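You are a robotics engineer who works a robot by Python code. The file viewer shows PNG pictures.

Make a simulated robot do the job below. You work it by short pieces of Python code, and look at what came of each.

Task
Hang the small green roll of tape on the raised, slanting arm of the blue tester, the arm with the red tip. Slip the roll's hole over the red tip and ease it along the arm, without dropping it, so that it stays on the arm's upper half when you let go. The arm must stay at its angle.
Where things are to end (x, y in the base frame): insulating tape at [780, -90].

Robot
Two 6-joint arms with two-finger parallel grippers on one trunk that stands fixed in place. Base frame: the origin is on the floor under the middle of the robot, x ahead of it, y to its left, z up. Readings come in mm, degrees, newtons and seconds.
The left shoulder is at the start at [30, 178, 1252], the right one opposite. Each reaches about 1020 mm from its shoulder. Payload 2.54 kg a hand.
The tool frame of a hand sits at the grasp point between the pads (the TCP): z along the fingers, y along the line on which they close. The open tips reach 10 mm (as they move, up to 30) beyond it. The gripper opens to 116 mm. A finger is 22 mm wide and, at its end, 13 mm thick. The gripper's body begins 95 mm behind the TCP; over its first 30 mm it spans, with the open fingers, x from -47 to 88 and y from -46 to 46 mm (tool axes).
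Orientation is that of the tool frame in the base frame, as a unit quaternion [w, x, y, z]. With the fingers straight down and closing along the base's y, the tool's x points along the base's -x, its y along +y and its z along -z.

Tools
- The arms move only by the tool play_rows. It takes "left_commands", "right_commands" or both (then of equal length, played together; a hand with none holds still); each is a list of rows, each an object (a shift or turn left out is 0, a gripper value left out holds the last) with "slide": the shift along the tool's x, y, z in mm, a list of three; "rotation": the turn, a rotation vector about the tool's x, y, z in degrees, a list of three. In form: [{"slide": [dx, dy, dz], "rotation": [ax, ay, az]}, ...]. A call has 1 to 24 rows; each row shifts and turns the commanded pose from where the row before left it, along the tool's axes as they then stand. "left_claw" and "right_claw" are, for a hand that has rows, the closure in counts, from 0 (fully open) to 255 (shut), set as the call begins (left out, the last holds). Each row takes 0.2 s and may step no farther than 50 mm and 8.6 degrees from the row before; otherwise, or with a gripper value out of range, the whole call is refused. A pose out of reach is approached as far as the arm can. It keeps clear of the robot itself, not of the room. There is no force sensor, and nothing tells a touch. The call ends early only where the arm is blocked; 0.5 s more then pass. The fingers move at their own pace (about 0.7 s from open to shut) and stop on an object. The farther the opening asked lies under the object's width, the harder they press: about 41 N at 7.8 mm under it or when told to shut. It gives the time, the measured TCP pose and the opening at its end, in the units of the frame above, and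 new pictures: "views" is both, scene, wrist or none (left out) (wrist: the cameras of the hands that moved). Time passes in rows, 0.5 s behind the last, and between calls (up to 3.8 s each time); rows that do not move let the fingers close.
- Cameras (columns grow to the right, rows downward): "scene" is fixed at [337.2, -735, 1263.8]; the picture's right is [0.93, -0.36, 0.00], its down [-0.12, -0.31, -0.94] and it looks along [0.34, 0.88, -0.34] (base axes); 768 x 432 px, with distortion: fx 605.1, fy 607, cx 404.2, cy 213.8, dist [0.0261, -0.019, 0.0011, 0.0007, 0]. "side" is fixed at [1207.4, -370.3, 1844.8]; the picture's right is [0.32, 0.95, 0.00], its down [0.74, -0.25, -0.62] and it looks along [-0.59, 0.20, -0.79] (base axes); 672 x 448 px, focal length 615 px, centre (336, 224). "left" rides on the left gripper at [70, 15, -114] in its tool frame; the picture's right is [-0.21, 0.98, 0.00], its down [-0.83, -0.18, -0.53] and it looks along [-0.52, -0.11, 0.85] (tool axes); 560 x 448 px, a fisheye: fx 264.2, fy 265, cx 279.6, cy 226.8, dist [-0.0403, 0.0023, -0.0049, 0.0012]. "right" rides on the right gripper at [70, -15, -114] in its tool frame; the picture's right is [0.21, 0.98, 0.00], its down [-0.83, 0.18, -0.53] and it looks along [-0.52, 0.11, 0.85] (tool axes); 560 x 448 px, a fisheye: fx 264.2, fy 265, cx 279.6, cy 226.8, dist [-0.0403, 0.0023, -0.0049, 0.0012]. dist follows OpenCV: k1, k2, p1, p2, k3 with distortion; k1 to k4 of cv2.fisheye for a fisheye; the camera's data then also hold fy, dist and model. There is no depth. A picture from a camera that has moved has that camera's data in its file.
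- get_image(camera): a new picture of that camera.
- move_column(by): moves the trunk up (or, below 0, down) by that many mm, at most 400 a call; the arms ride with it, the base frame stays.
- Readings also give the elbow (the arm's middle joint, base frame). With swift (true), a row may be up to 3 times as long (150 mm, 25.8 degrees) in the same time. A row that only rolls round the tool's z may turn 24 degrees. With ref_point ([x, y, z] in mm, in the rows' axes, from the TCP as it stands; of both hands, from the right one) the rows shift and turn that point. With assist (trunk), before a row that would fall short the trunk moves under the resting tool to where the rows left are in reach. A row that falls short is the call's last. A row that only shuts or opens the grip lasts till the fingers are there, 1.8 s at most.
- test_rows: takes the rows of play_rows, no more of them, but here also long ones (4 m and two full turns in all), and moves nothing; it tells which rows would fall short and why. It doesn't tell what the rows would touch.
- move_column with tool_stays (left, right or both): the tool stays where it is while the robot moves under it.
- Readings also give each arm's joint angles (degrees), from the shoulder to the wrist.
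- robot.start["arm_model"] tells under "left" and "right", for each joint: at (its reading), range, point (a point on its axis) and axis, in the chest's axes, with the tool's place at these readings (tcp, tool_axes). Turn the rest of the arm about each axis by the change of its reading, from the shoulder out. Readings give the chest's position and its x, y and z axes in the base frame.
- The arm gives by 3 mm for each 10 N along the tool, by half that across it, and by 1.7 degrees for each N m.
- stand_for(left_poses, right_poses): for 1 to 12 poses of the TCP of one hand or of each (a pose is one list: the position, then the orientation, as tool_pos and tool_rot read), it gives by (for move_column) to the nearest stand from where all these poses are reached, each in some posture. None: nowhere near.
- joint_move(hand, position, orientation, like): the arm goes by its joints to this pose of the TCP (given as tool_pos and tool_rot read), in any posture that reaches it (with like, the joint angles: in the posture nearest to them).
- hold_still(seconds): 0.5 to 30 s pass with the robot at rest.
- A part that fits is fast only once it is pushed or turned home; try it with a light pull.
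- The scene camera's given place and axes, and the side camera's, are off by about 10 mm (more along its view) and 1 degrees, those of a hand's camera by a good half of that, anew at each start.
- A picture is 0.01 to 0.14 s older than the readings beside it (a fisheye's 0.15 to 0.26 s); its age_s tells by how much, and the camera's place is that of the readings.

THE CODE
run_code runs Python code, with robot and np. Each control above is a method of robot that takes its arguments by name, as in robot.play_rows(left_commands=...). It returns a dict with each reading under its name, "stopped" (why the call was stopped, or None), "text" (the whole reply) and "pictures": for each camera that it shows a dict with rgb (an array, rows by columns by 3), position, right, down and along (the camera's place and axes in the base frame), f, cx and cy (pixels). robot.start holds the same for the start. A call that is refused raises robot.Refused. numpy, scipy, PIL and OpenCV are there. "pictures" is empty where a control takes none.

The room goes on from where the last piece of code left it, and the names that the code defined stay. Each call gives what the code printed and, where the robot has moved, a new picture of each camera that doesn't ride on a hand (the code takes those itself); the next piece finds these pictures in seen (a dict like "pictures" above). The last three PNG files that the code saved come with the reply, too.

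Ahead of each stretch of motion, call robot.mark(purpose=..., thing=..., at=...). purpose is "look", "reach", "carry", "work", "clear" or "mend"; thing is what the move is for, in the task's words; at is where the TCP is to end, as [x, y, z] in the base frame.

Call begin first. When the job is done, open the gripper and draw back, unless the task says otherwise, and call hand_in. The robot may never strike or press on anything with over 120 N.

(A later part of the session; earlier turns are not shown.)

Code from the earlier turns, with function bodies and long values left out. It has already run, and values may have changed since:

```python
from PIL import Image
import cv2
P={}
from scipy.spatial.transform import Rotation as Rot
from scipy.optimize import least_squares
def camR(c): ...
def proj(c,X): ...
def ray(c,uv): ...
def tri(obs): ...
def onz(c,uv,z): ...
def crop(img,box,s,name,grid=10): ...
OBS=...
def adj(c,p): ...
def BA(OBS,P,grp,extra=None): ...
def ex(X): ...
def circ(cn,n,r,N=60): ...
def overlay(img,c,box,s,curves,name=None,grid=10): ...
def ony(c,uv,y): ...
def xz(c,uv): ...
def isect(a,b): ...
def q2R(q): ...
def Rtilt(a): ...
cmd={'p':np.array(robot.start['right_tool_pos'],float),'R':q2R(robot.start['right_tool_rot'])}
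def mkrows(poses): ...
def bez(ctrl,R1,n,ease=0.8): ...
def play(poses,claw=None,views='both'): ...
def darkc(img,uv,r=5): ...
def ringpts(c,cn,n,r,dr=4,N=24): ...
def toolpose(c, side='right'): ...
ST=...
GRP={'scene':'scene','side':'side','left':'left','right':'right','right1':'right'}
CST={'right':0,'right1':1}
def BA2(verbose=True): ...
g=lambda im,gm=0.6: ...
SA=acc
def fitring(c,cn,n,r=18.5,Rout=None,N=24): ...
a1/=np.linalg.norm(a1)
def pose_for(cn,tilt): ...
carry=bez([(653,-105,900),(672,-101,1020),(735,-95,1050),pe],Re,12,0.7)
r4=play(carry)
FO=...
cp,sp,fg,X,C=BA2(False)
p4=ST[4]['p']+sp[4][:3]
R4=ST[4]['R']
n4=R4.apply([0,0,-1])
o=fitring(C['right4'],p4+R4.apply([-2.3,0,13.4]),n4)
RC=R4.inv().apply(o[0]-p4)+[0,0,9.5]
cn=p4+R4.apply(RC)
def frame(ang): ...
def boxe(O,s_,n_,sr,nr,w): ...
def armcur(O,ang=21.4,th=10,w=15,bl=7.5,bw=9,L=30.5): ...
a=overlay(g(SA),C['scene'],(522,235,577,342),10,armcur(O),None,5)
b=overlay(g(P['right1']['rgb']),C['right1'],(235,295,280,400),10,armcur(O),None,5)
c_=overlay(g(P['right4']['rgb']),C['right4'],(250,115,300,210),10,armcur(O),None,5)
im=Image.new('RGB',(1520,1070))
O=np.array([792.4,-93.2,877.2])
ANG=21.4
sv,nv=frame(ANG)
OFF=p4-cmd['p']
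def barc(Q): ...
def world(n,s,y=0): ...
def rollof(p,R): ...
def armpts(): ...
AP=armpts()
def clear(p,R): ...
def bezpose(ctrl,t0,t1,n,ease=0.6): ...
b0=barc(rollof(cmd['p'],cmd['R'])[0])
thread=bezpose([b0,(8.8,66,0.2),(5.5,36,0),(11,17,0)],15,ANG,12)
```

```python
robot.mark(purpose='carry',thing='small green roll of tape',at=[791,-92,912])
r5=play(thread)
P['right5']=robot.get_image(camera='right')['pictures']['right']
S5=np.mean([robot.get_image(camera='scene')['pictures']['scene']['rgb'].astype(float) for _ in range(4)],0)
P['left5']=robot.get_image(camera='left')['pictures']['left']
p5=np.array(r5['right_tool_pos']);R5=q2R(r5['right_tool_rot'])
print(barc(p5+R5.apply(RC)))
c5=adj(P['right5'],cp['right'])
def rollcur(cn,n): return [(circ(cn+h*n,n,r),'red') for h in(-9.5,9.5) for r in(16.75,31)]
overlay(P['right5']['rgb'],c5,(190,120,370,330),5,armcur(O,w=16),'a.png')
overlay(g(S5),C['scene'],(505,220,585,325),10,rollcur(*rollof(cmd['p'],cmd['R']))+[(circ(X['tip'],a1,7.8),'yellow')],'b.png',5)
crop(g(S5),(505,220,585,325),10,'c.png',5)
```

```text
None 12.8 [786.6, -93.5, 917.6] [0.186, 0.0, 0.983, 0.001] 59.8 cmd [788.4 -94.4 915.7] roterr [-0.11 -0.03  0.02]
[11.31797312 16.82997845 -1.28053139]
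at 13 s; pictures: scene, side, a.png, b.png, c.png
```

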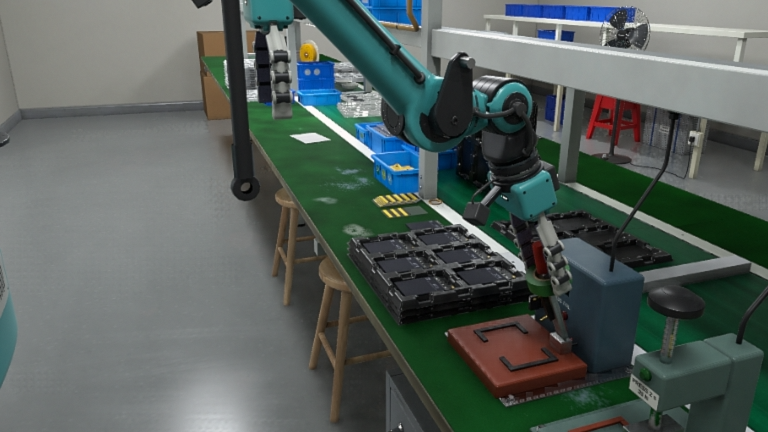

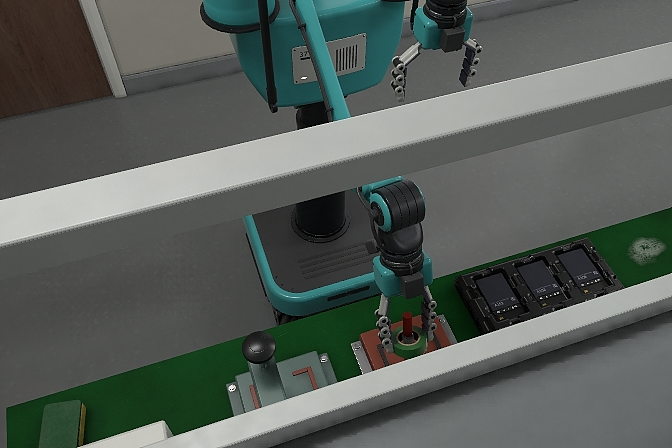

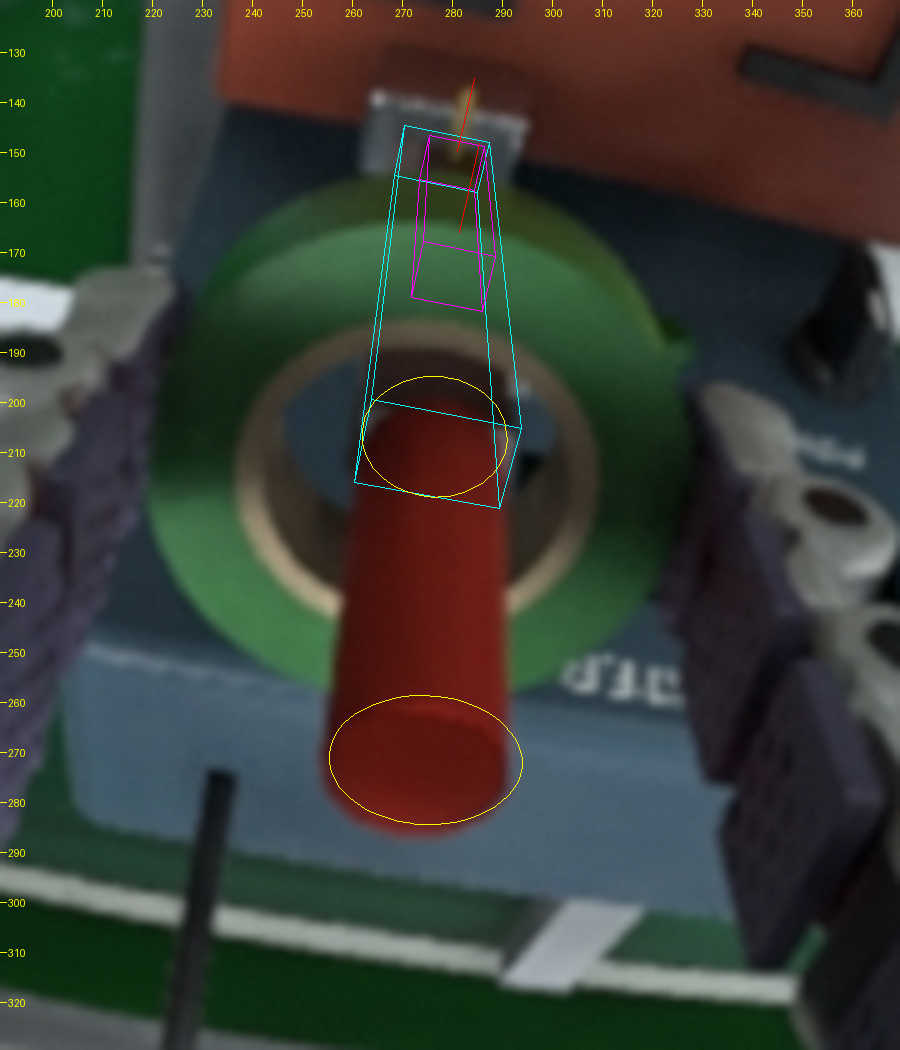

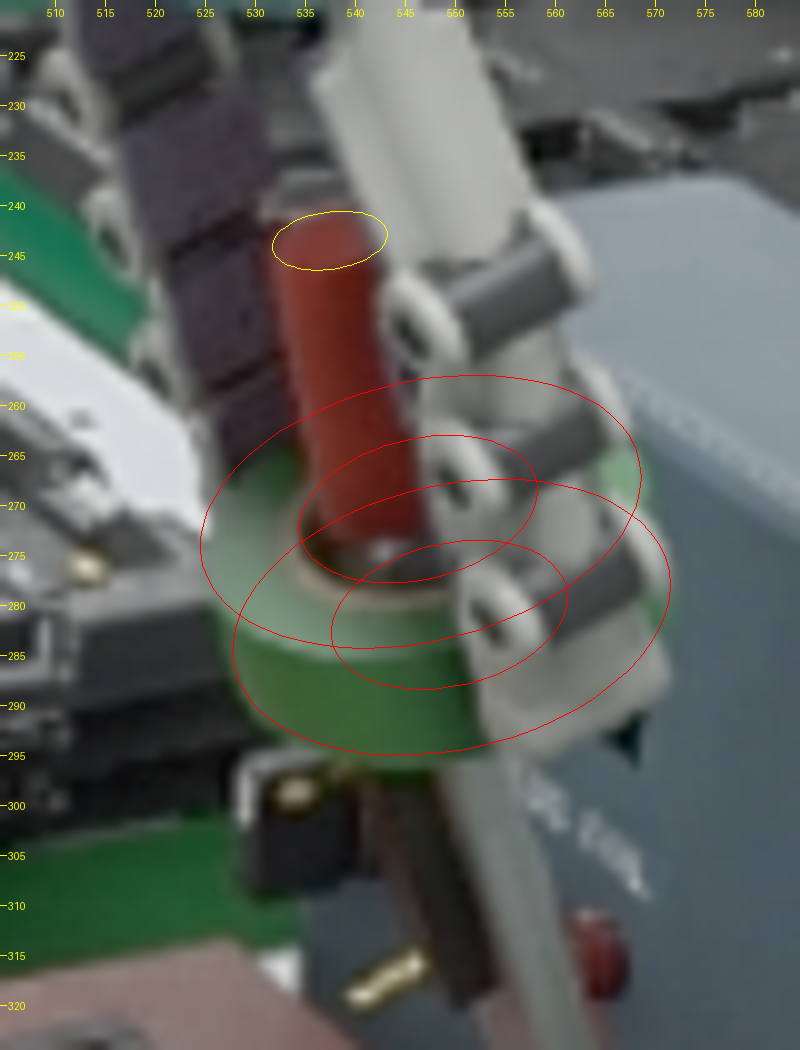

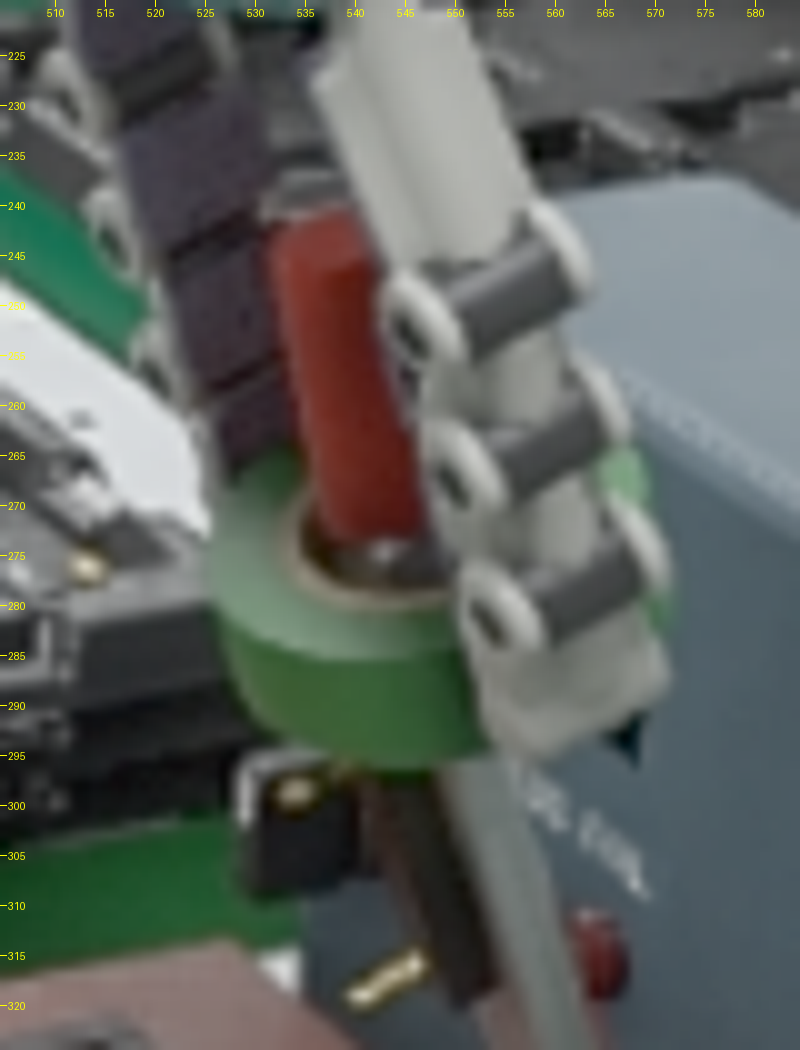

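```python
ST[5]=dict(p=p5,R=R5,o=60.0); GRP['right5']='right'; CST['right5']=5
OBS['tip']['right5']=(272.4,274.2)
OBS['pin2']['right5']=(283.0,137.8)
OBS['pFR']['right5']=(232.7,139.2)
OBS['boxTR']['right5']=(206,249.5)
OBS['cable']={'right5':(233.8,274.5),'left':(237.7,339),'right':(325.3,315.6),'scene':(611,271)}
FO+=[(5,'scene','K1',-1,(545.0,252.0)),(5,'scene','K2',-1,(549.2,267.0)),(5,'scene','K3',-1,(553.2,281.4)),(5,'scene','K2',1,(515.2,243.3)),(5,'scene','K1',1,(511,229)),
     (5,'right5','K3',-1,(194.3,189.7)),(5,'right5','K3',1,(356.7,220.8))]
cp,sp,fg,X,C=BA2(False)
for s in ST: print(s,(ST[s]['p']+sp[s][:3]).round(1),sp[s].round(2))
for k in ['tip','redb','pin1','pin2','roll','cable','boxTR']: print(k,X[k].round(1),{c:np.round(proj(C[c],X[k])[0]-uv,1).tolist() for c,uv in OBS[k].items()})
p5f=p5+sp[5][:3]; R5f=Rot.from_rotvec(np.radians(sp[5][3:6]))*R5; n5=R5f.apply([0,0,-1])
o=fitring(C['right5'],p5f+R5f.apply([-2,-1,13.4]),n5); print(o,R5f.inv().apply(o[0]-p5f))
cn5=o[0]-9.5*n5; print('roll centre',cn5,barc(cn5))
a=overlay(g(P['right5']['rgb']),C['right5'],(235,125,315,295),6,armcur(O,w=16)+rollcur(cn5,n5)[2:],None)
b=overlay(g(S5),C['scene'],(515,235,580,325),11,rollcur(cn5,n5),None,5)
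c_=overlay(g(SA),C['scene'],(525,235,565,325),11,armcur(O,w=16),None,5)
im=Image.new('RGB',(1650,1020)); im.paste(a,(0,0)); im.paste(b,(485,0)); im.paste(c_,(1205,0)); im.save('a.png')
crop(g(P['right5']['rgb'],0.45),(245,175,305,235),16,'b.png',5)
```

```text
0 [ 509.5 -306.8 1169.6] [ 0.59  0.6   0.47  0.04 -0.1   0.02  9.92  0.06]
1 [ 642.1 -107.7  901.2] [ 0.09 -0.45 -0.6   0.03  0.    0.   24.41  0.17]
2 [ 650.4 -105.7  781. ] [-1.04 -0.76 -0.09  0.   -0.   -0.   24.04  0.39]
4 [ 758.8  -91.6 1000.8] [ 5.100e-01  2.000e-02  4.500e-01  3.000e-02 -5.000e-02  0.000e+00
  2.849e+01 -3.000e-01]
5 [785.7 -93.2 917.3] [-8.70e-01  2.90e-01 -2.90e-01 -0.00e+00  8.00e-02 -1.00e-02  2.75e+01
 -6.00e-02]
tip [774.9 -93.1 949.7] {'scene': [-0.3, 0.1], 'side': [0.1, 0.1], 'left': [0.1, 0.0], 'right': [-0.0, 0.2], 'right4': [-0.3, -0.0], 'right5': [0.1, 0.0]}
redb [786.9 -93.7 905. ] {'scene': [-0.1, -0.1], 'side': [-0.3, 0.2], 'left': [0.2, 0.1], 'right': [0.1, 0.0]}
pin1 [774.6 -94.2 864.8] {'scene': [-0.1, -0.3], 'right1': [-0.4, -0.8], 'right4': [0.5, 0.7], 'left': [-0.7, 0.1]}
pin2 [791.2 -93.5 828.3] {'scene': [0.4, 0.0], 'right1': [0.1, 0.5], 'right5': [0.1, -0.5]}
roll [ 652.7 -104.6  767.7] {'scene': [-0.1, -0.1], 'side': [0.2, -0.0], 'left': [0.4, -0.2], 'right': [0.0, 0.0], 'right1': [-0.2, 0.1], 'right2': [-0.1, -0.0]}
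cable [ 890.7 -112.2  898. ] {'right5': [-0.0, 0.1], 'left': [0.1, -0.1], 'right': [-0.2, -0.2], 'scene': [-0.0, -0.0]}
boxTR [ 860.1 -136.8  894.9] {'scene': [0.3, -0.6], 'right': [0.6, 0.4], 'right5': [-0.0, -0.6]}
(array([792.69851076, -93.88137657, 905.64413563]), np.float64(18.773511907932978), array([272.69676557, 216.77644795]), np.float64(1.1500784100355868), 23) [-2.24599901 -0.69950149 13.4       ]
roll centre [796.15712455 -93.86373016 896.79610312] [10.64825575 16.87417825 -0.66373016]
at 13 s; pictures: a.png, b.png
```

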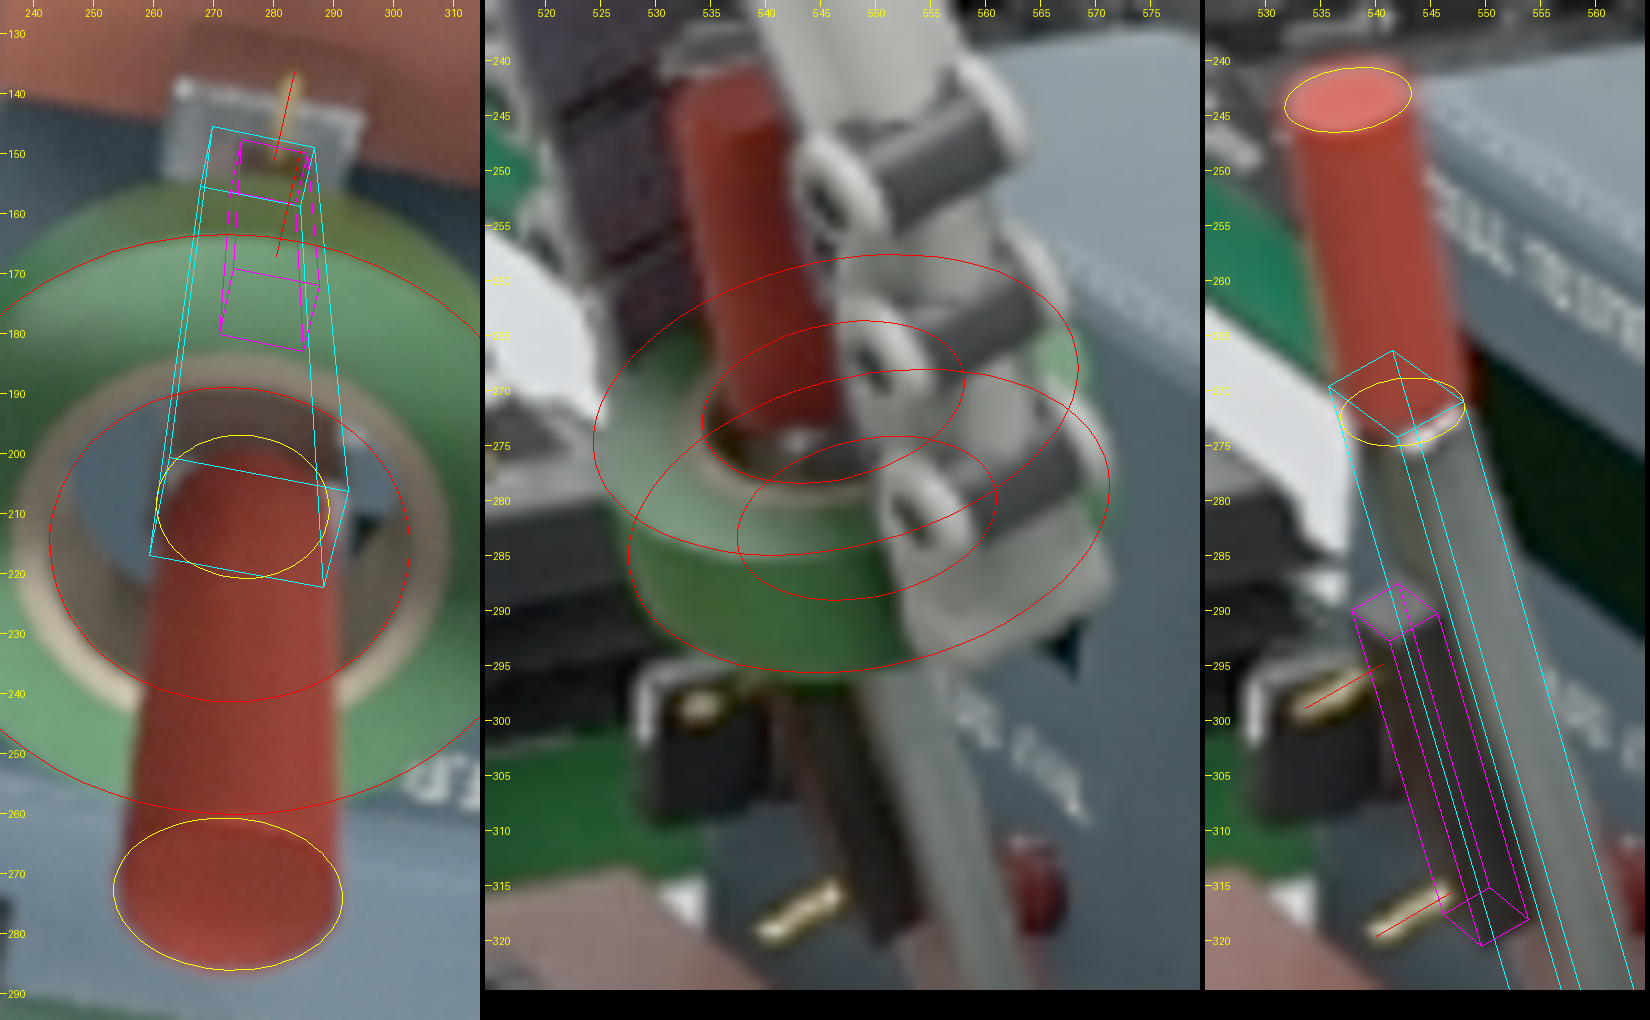

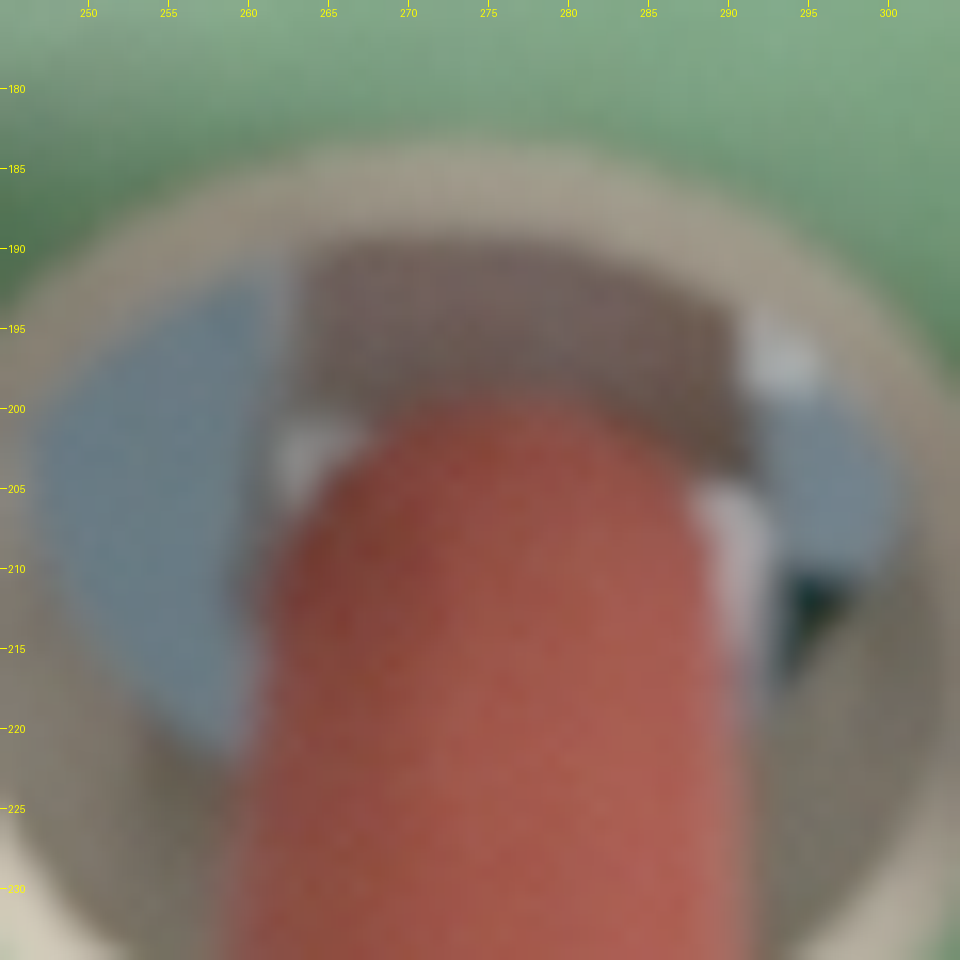

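```python
p0=cmd['p'].copy(); R0=cmd['R']
D=lambda n,s,y=0:(p0+n*nv+s*sv+np.array([0,y,0]),R0)
robot.mark(purpose='carry',thing='small green roll of tape',at=[791,-92.5,912])
r6=play([D(0.9,-1.6,.2),D(2.1,-3.6,.5),D(3.0,-5.4,.7),D(3.3,-6.7,.7)])
def shots(tag,n=4):
    P['right'+tag]=robot.get_image(camera='right')['pictures']['right']
    P['left'+tag]=robot.get_image(camera='left')['pictures']['left']
    P['side'+tag]=robot.get_image(camera='side')['pictures']['side']
    return np.mean([robot.get_image(camera='scene')['pictures']['scene']['rgb'].astype(float) for _ in range(n)],0)
S6=shots('6')
dp=cmd['p']-p0
c6=dict(C['right5']); c6['position']=c6['position']+dp
a=overlay(g(P['right6']['rgb']),c6,(235,125,315,295),6,armcur(O,w=16)+rollcur(cn5+dp,n5)[2:],None)
b=overlay(g(S6),C['scene'],(515,235,580,325),11,rollcur(cn5+dp,n5)+[(circ(X['tip'],a1,7.8),'yellow')],None,5)
im=Image.new('RGB',(1200,1020)); im.paste(a,(0,0)); im.paste(b,(485,0)); im.save('a.png')
crop(g(P['right6']['rgb'],0.45),(245,175,305,235),16,'b.png',5)
```

```text
None 13.9 [790.9, -92.5, 912.8] [0.185, 0.0, 0.983, 0.001] 59.7 cmd [793.9 -93.7 910.7] roterr [-0.11  0.08  0.02]
at 14 s; pictures: scene, side, a.png, b.png
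```

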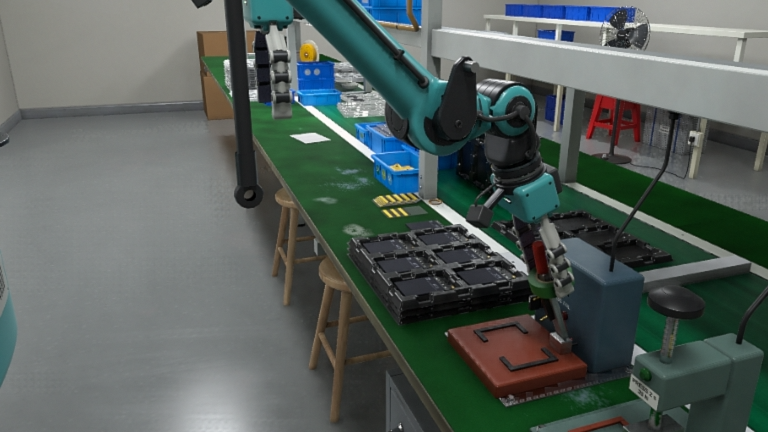

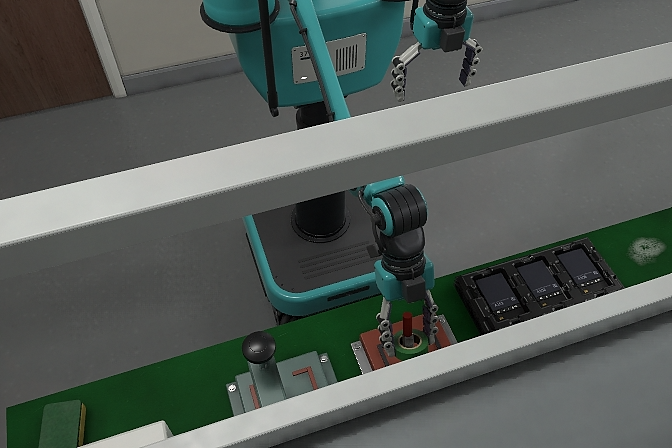

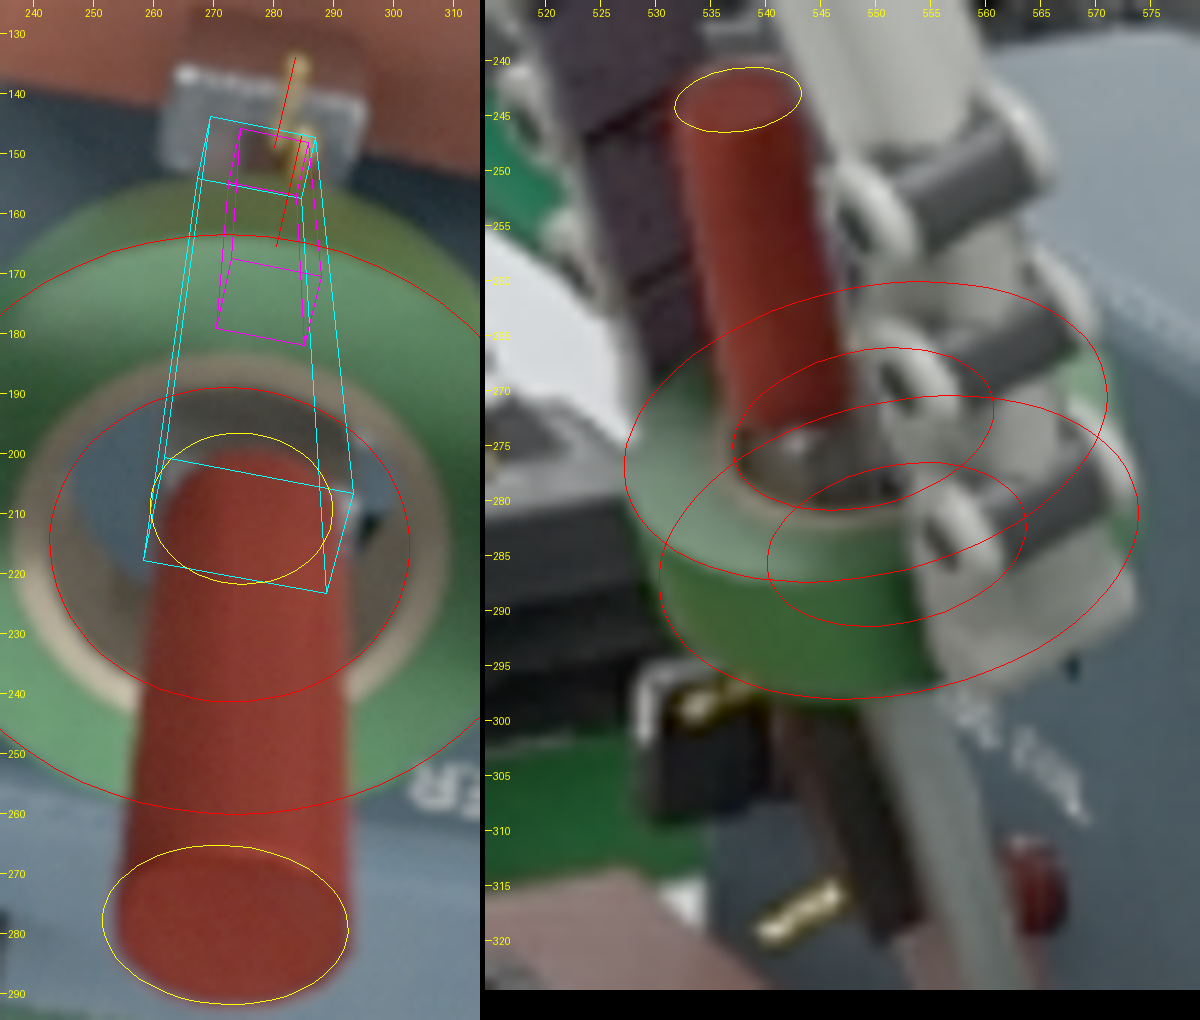

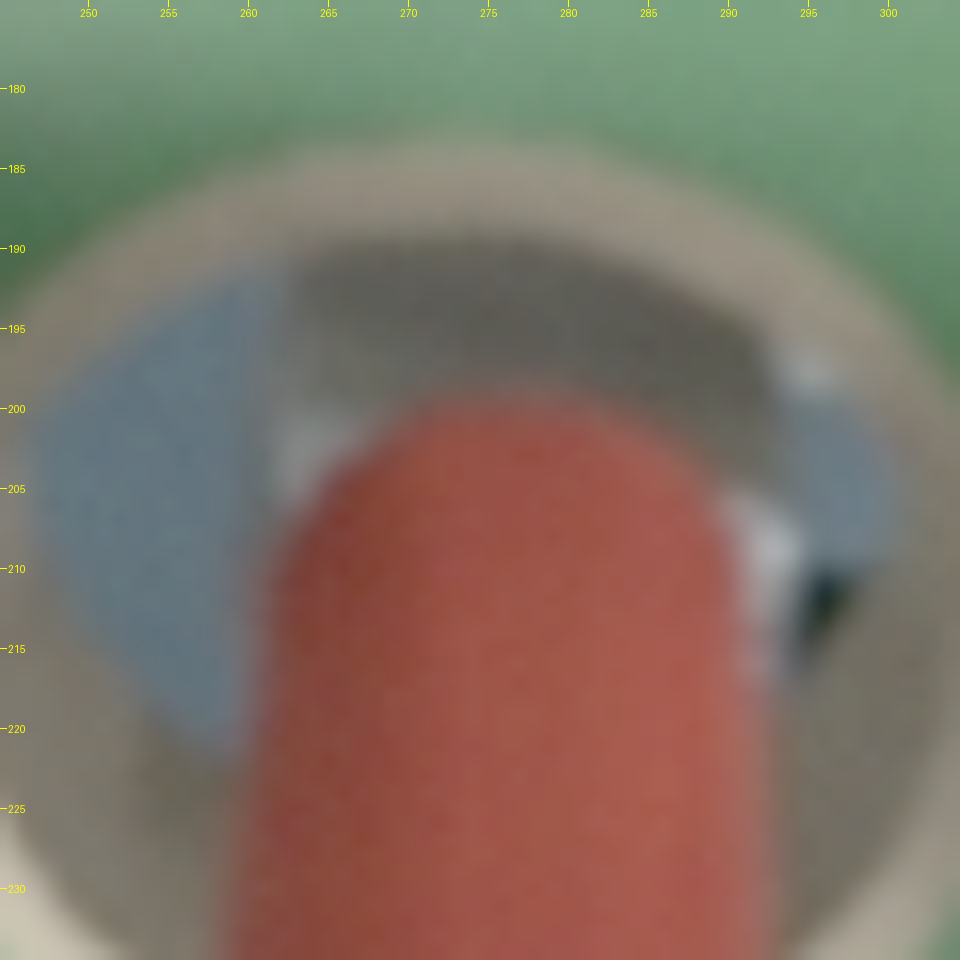

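```python
robot.mark(purpose='clear',thing='small green roll of tape',at=[791,-92.5,912])
r7=play([(cmd['p'].copy(),cmd['R'])]*2,claw=88)
S7=shots('7')
a=overlay(g(P['right7']['rgb']),c6,(195,125,355,295),5,rollcur(cn5+dp,n5)[2:],None)
b=overlay(g(S7),C['scene'],(515,235,590,325),10,rollcur(cn5+dp,n5)+[(circ(X['tip'],a1,7.8),'yellow')],None,5)
im=Image.new('RGB',(1560,900)); im.paste(a,(0,0)); im.paste(b,(805,0)); im.save('a.png')
```

```text
None 14.9 [791.9, -91.3, 912.0] [0.184, 0.0, 0.983, 0.001] 76.1 cmd [793.9 -93.7 910.7] roterr [-0.11  0.2   0.02]
at 15 s; pictures: scene, side, a.png
```

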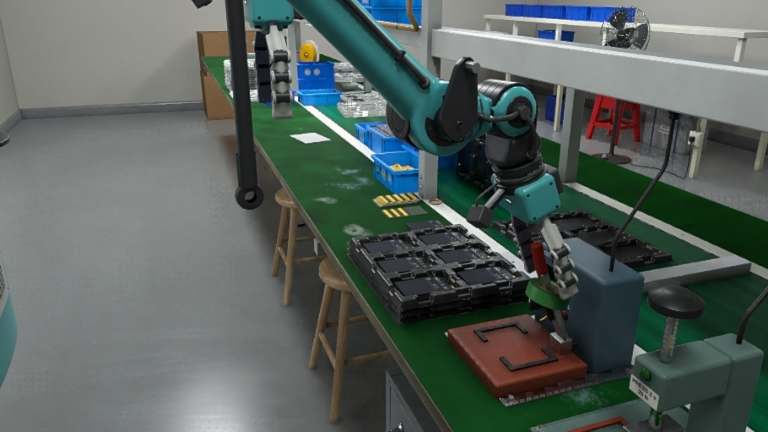

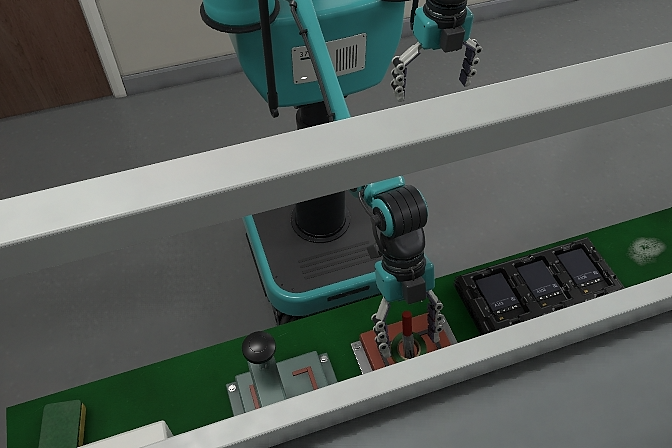

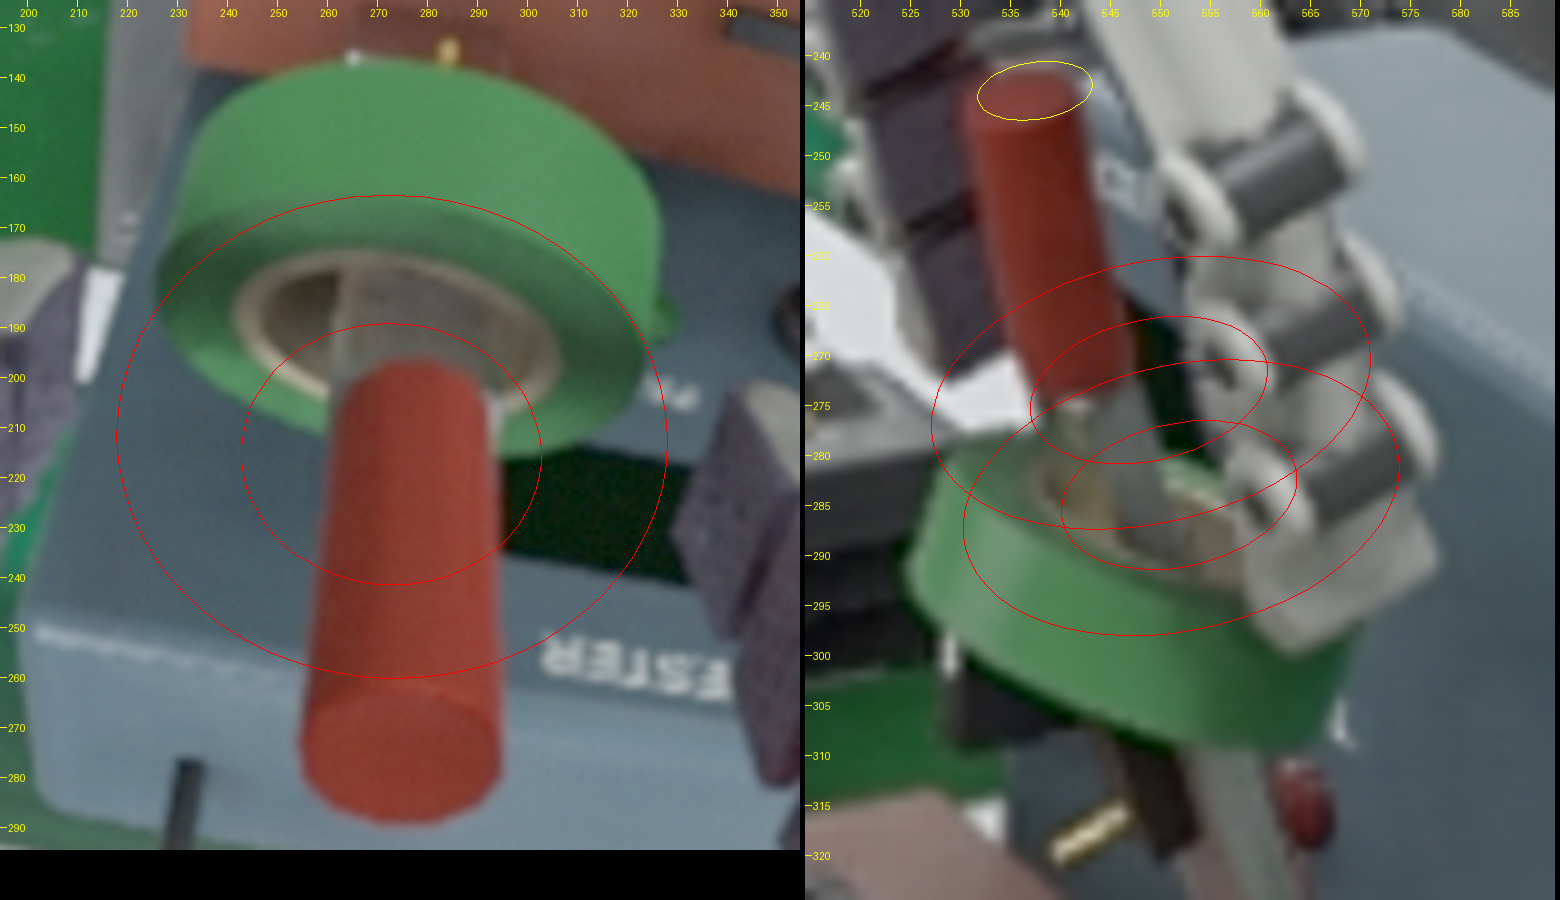

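```python
c7=dict(c6); 
print(P['right7']['position']-P['right6']['position'])
# outline points of the roll: hand camera and scene
def cv2px(pts,box,s,off=(0,0)): return [((x-off[0])/s+box[0]-.5,(y-off[1])/s+box[1]-.5) for x,y in pts]
hb=(195,125); sb=(515,235)
H_top=cv2px([(156,285),(190,232),(260,204),(370,192),(480,212),(580,268),(640,345),(620,425),(540,458),(300,425),(200,362)],hb,5)
H_bot=cv2px([(215,130),(280,80),(370,57),(460,62),(560,100),(640,165)],hb,5)
H_in=cv2px([(258,305),(300,275),(370,263),(450,278),(520,320),(545,362),(295,365)],hb,5)
S_bot=cv2px([(908,580),(940,615),(1020,672),(1120,720),(1220,745),(1310,742)],sb,10,(805,0))
S_top=cv2px([(950,455),(985,500),(1070,560),(1170,600),(1240,618),(1000,428)],sb,10,(805,0))
def mkn(a,b): 
    n=np.array([np.tan(np.radians(a)),np.tan(np.radians(b)),1]); return n/np.linalg.norm(n)
def dcur(c,cv_,pts):
    uv=proj(c,cv_); return [np.linalg.norm(uv-p,axis=1).min() for p in pts]
def fr(x):
    cn=x[:3]; n=mkn(*x[3:5])
    return np.array(dcur(c7,circ(cn+9.5*n,n,31,1500),H_top)+dcur(c7,circ(cn-9.5*n,n,31,1500),H_bot)+dcur(c7,circ(cn+9.5*n,n,16.75,1000),H_in)+
       list(2*np.array(dcur(C['scene'],circ(cn-9.5*n,n,31,1500),S_bot)+dcur(C['scene'],circ(cn+9.5*n,n,31,1500),S_top))))
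s=least_squares(fr,[*world(5,-8),19,0],loss='soft_l1',diff_step=None,x_scale=1,method='trf',jac='3-point')
cn7=s.x[:3]; n7=mkn(*s.x[3:5]); print(s.x.round(1),barc(cn7).round(1),s.fun.round(1))
hin=[ony(C['scene'],p,y) for p,y in [((562,342),-106),((571,339),-106),((559,353.5),-106),((570,351.5),-106)]]
print([ (h.round(1),barc(h).round(1)) for h in hin])
a=overlay(g(P['right7']['rgb']),c7,(195,125,355,295),5,rollcur(cn7,n7),None)
b=overlay(g(S7),C['scene'],(515,235,590,360),8,rollcur(cn7,n7)+armcur(O,w=16),None,5)
im=Image.new('RGB',(1410,1000)); im.paste(a,(0,0)); im.paste(b,(805,0)); im.save('a.png')
crop(g(P['left7']['rgb']),(190,270,280,360),10,'b.png')
```

```text
[ 2.2 -0.1 -0.4]
[799.2 -92.9 870.1  15.   -2.6] [ 3.7 -9.1  0.3] [0.4 0.2 0.7 0.3 0.6 1.  1.7 0.7 1.2 0.1 0.6 1.1 0.5 0.8 1.4 0.9 0.8 2.5
 0.9 1.1 1.  0.8 2.  0.3 0.5 1.5 1.2 0.3 0.1 0.9 0.8 1.1 0.2 0.3 0.4 1.4]
[(array([ 823.7, -106. ,  791. ]), array([ -2.3, -91.7, -12.8])), (array([ 839.3, -106. ,  792.7]), array([ 12.8, -95.7, -12.8])), (array([ 820.6, -106. ,  772. ]), array([ -12.1, -108.2,  -12.8])), (array([ 840.1, -106. ,  771.2]), array([   5.7, -116.1,  -12.8]))]
at 15 s; pictures: a.png, b.png
```

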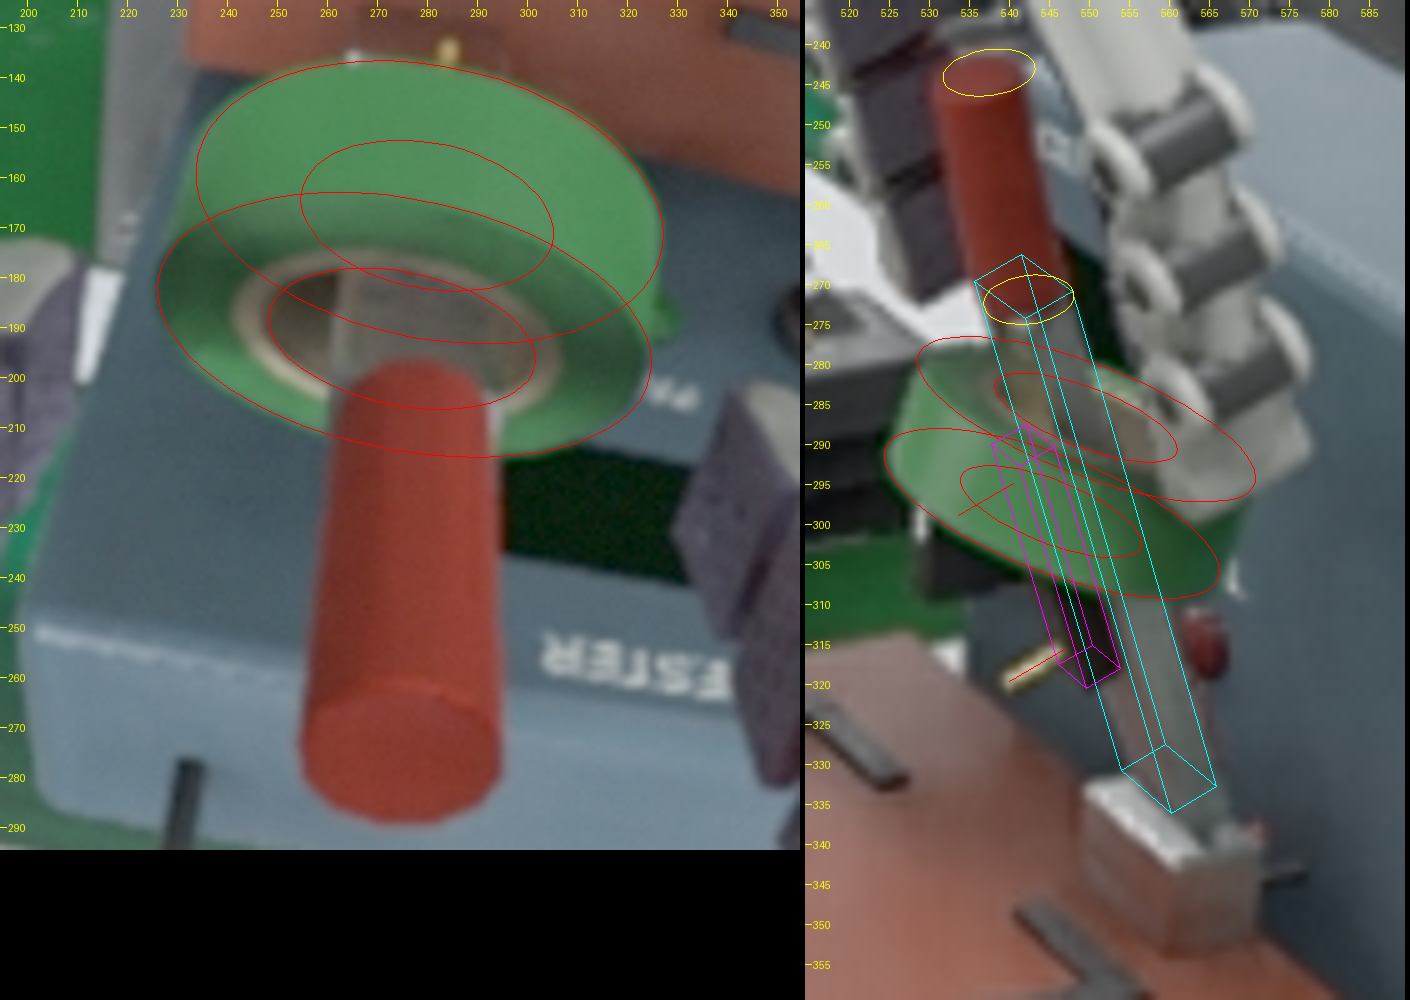

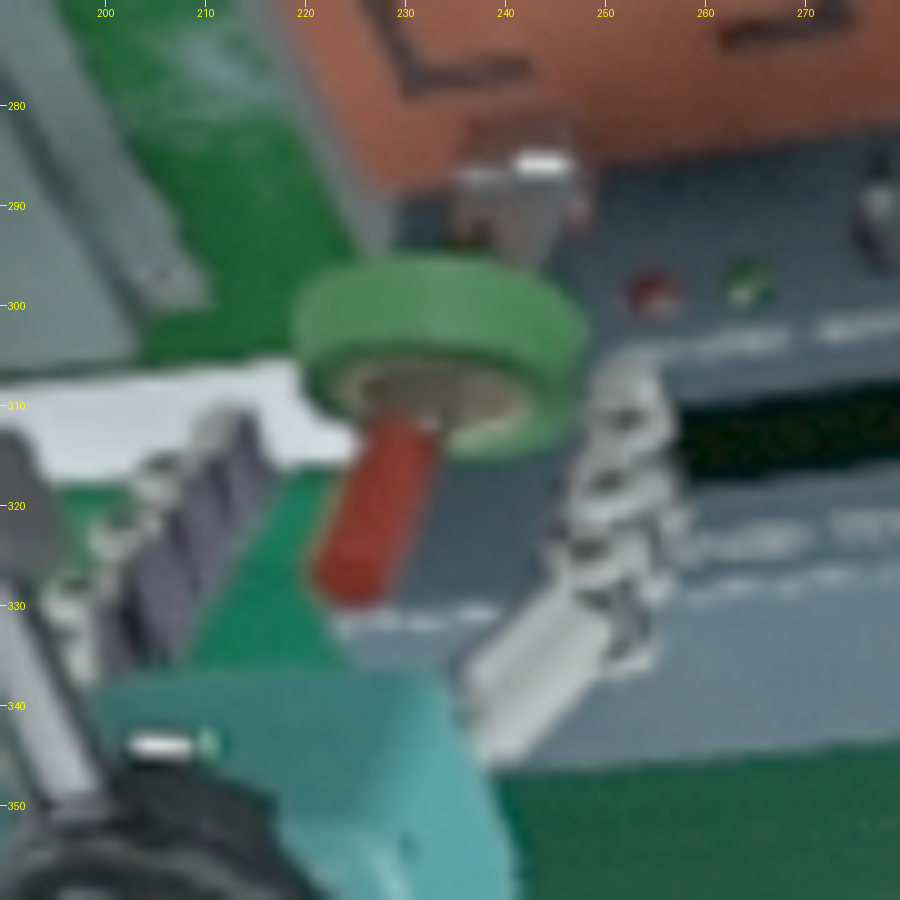

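```python
def avg(cam,n=6): return np.mean([robot.get_image(camera=cam)['pictures'][cam]['rgb'].astype(float) for _ in range(n)],0)
R7=avg('right'); S7b=avg('scene'); L7=avg('left'); D7=avg('side')
rh=robot.hold_still(seconds=3); print(rh['time'],rh['right_tool_pos'])
R8=avg('right'); S8=avg('scene')
def shift(a,b,box):
    A=a[box[1]:box[3],box[0]:box[2]].astype(np.float32).mean(2); 
    B=b.astype(np.float32).mean(2)
    W=np.array([[1,0,box[0]],[0,1,box[1]]],np.float32)
    _,W=cv2.findTransformECC(A,B,W,cv2.MOTION_TRANSLATION,(3,200,1e-7),None,1)
    return (W[:,2]-np.array(box[:2])).round(2)
for nm,A_,B_ in [('first->now',P['right7']['rgb'],R7),('3 s',R7,R8)]:
    print(nm,'roll',shift(A_,B_,(228,138,325,180)),'tip',shift(A_,B_,(250,255,298,294)),'background',shift(A_,B_,(200,240,245,300)))
print('scene roll',shift(S7b,S8,(526,282,560,308)),'tip',shift(S7b,S8,(529,238,546,268)))
crop(g(R8),(215,120,335,300),6,'a.png')
crop(g(S8),(515,235,590,360),9,'b.png',5)
crop(g(D7),(380,305,435,365),14,'c.png',5)
```

```text
17.9 [791.9, -91.3, 912.0]
first->now roll [-0.   -0.01] tip [-0.    0.02] background [ 0.   -0.01]
3 s roll [-0.01 -0.02] tip [-0.02  0.15] background [-0.03 -0.02]
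scene roll [0.01 0.02] tip [0.02 0.02]
at 18 s; pictures: scene, side, a.png, b.png, c.png
```

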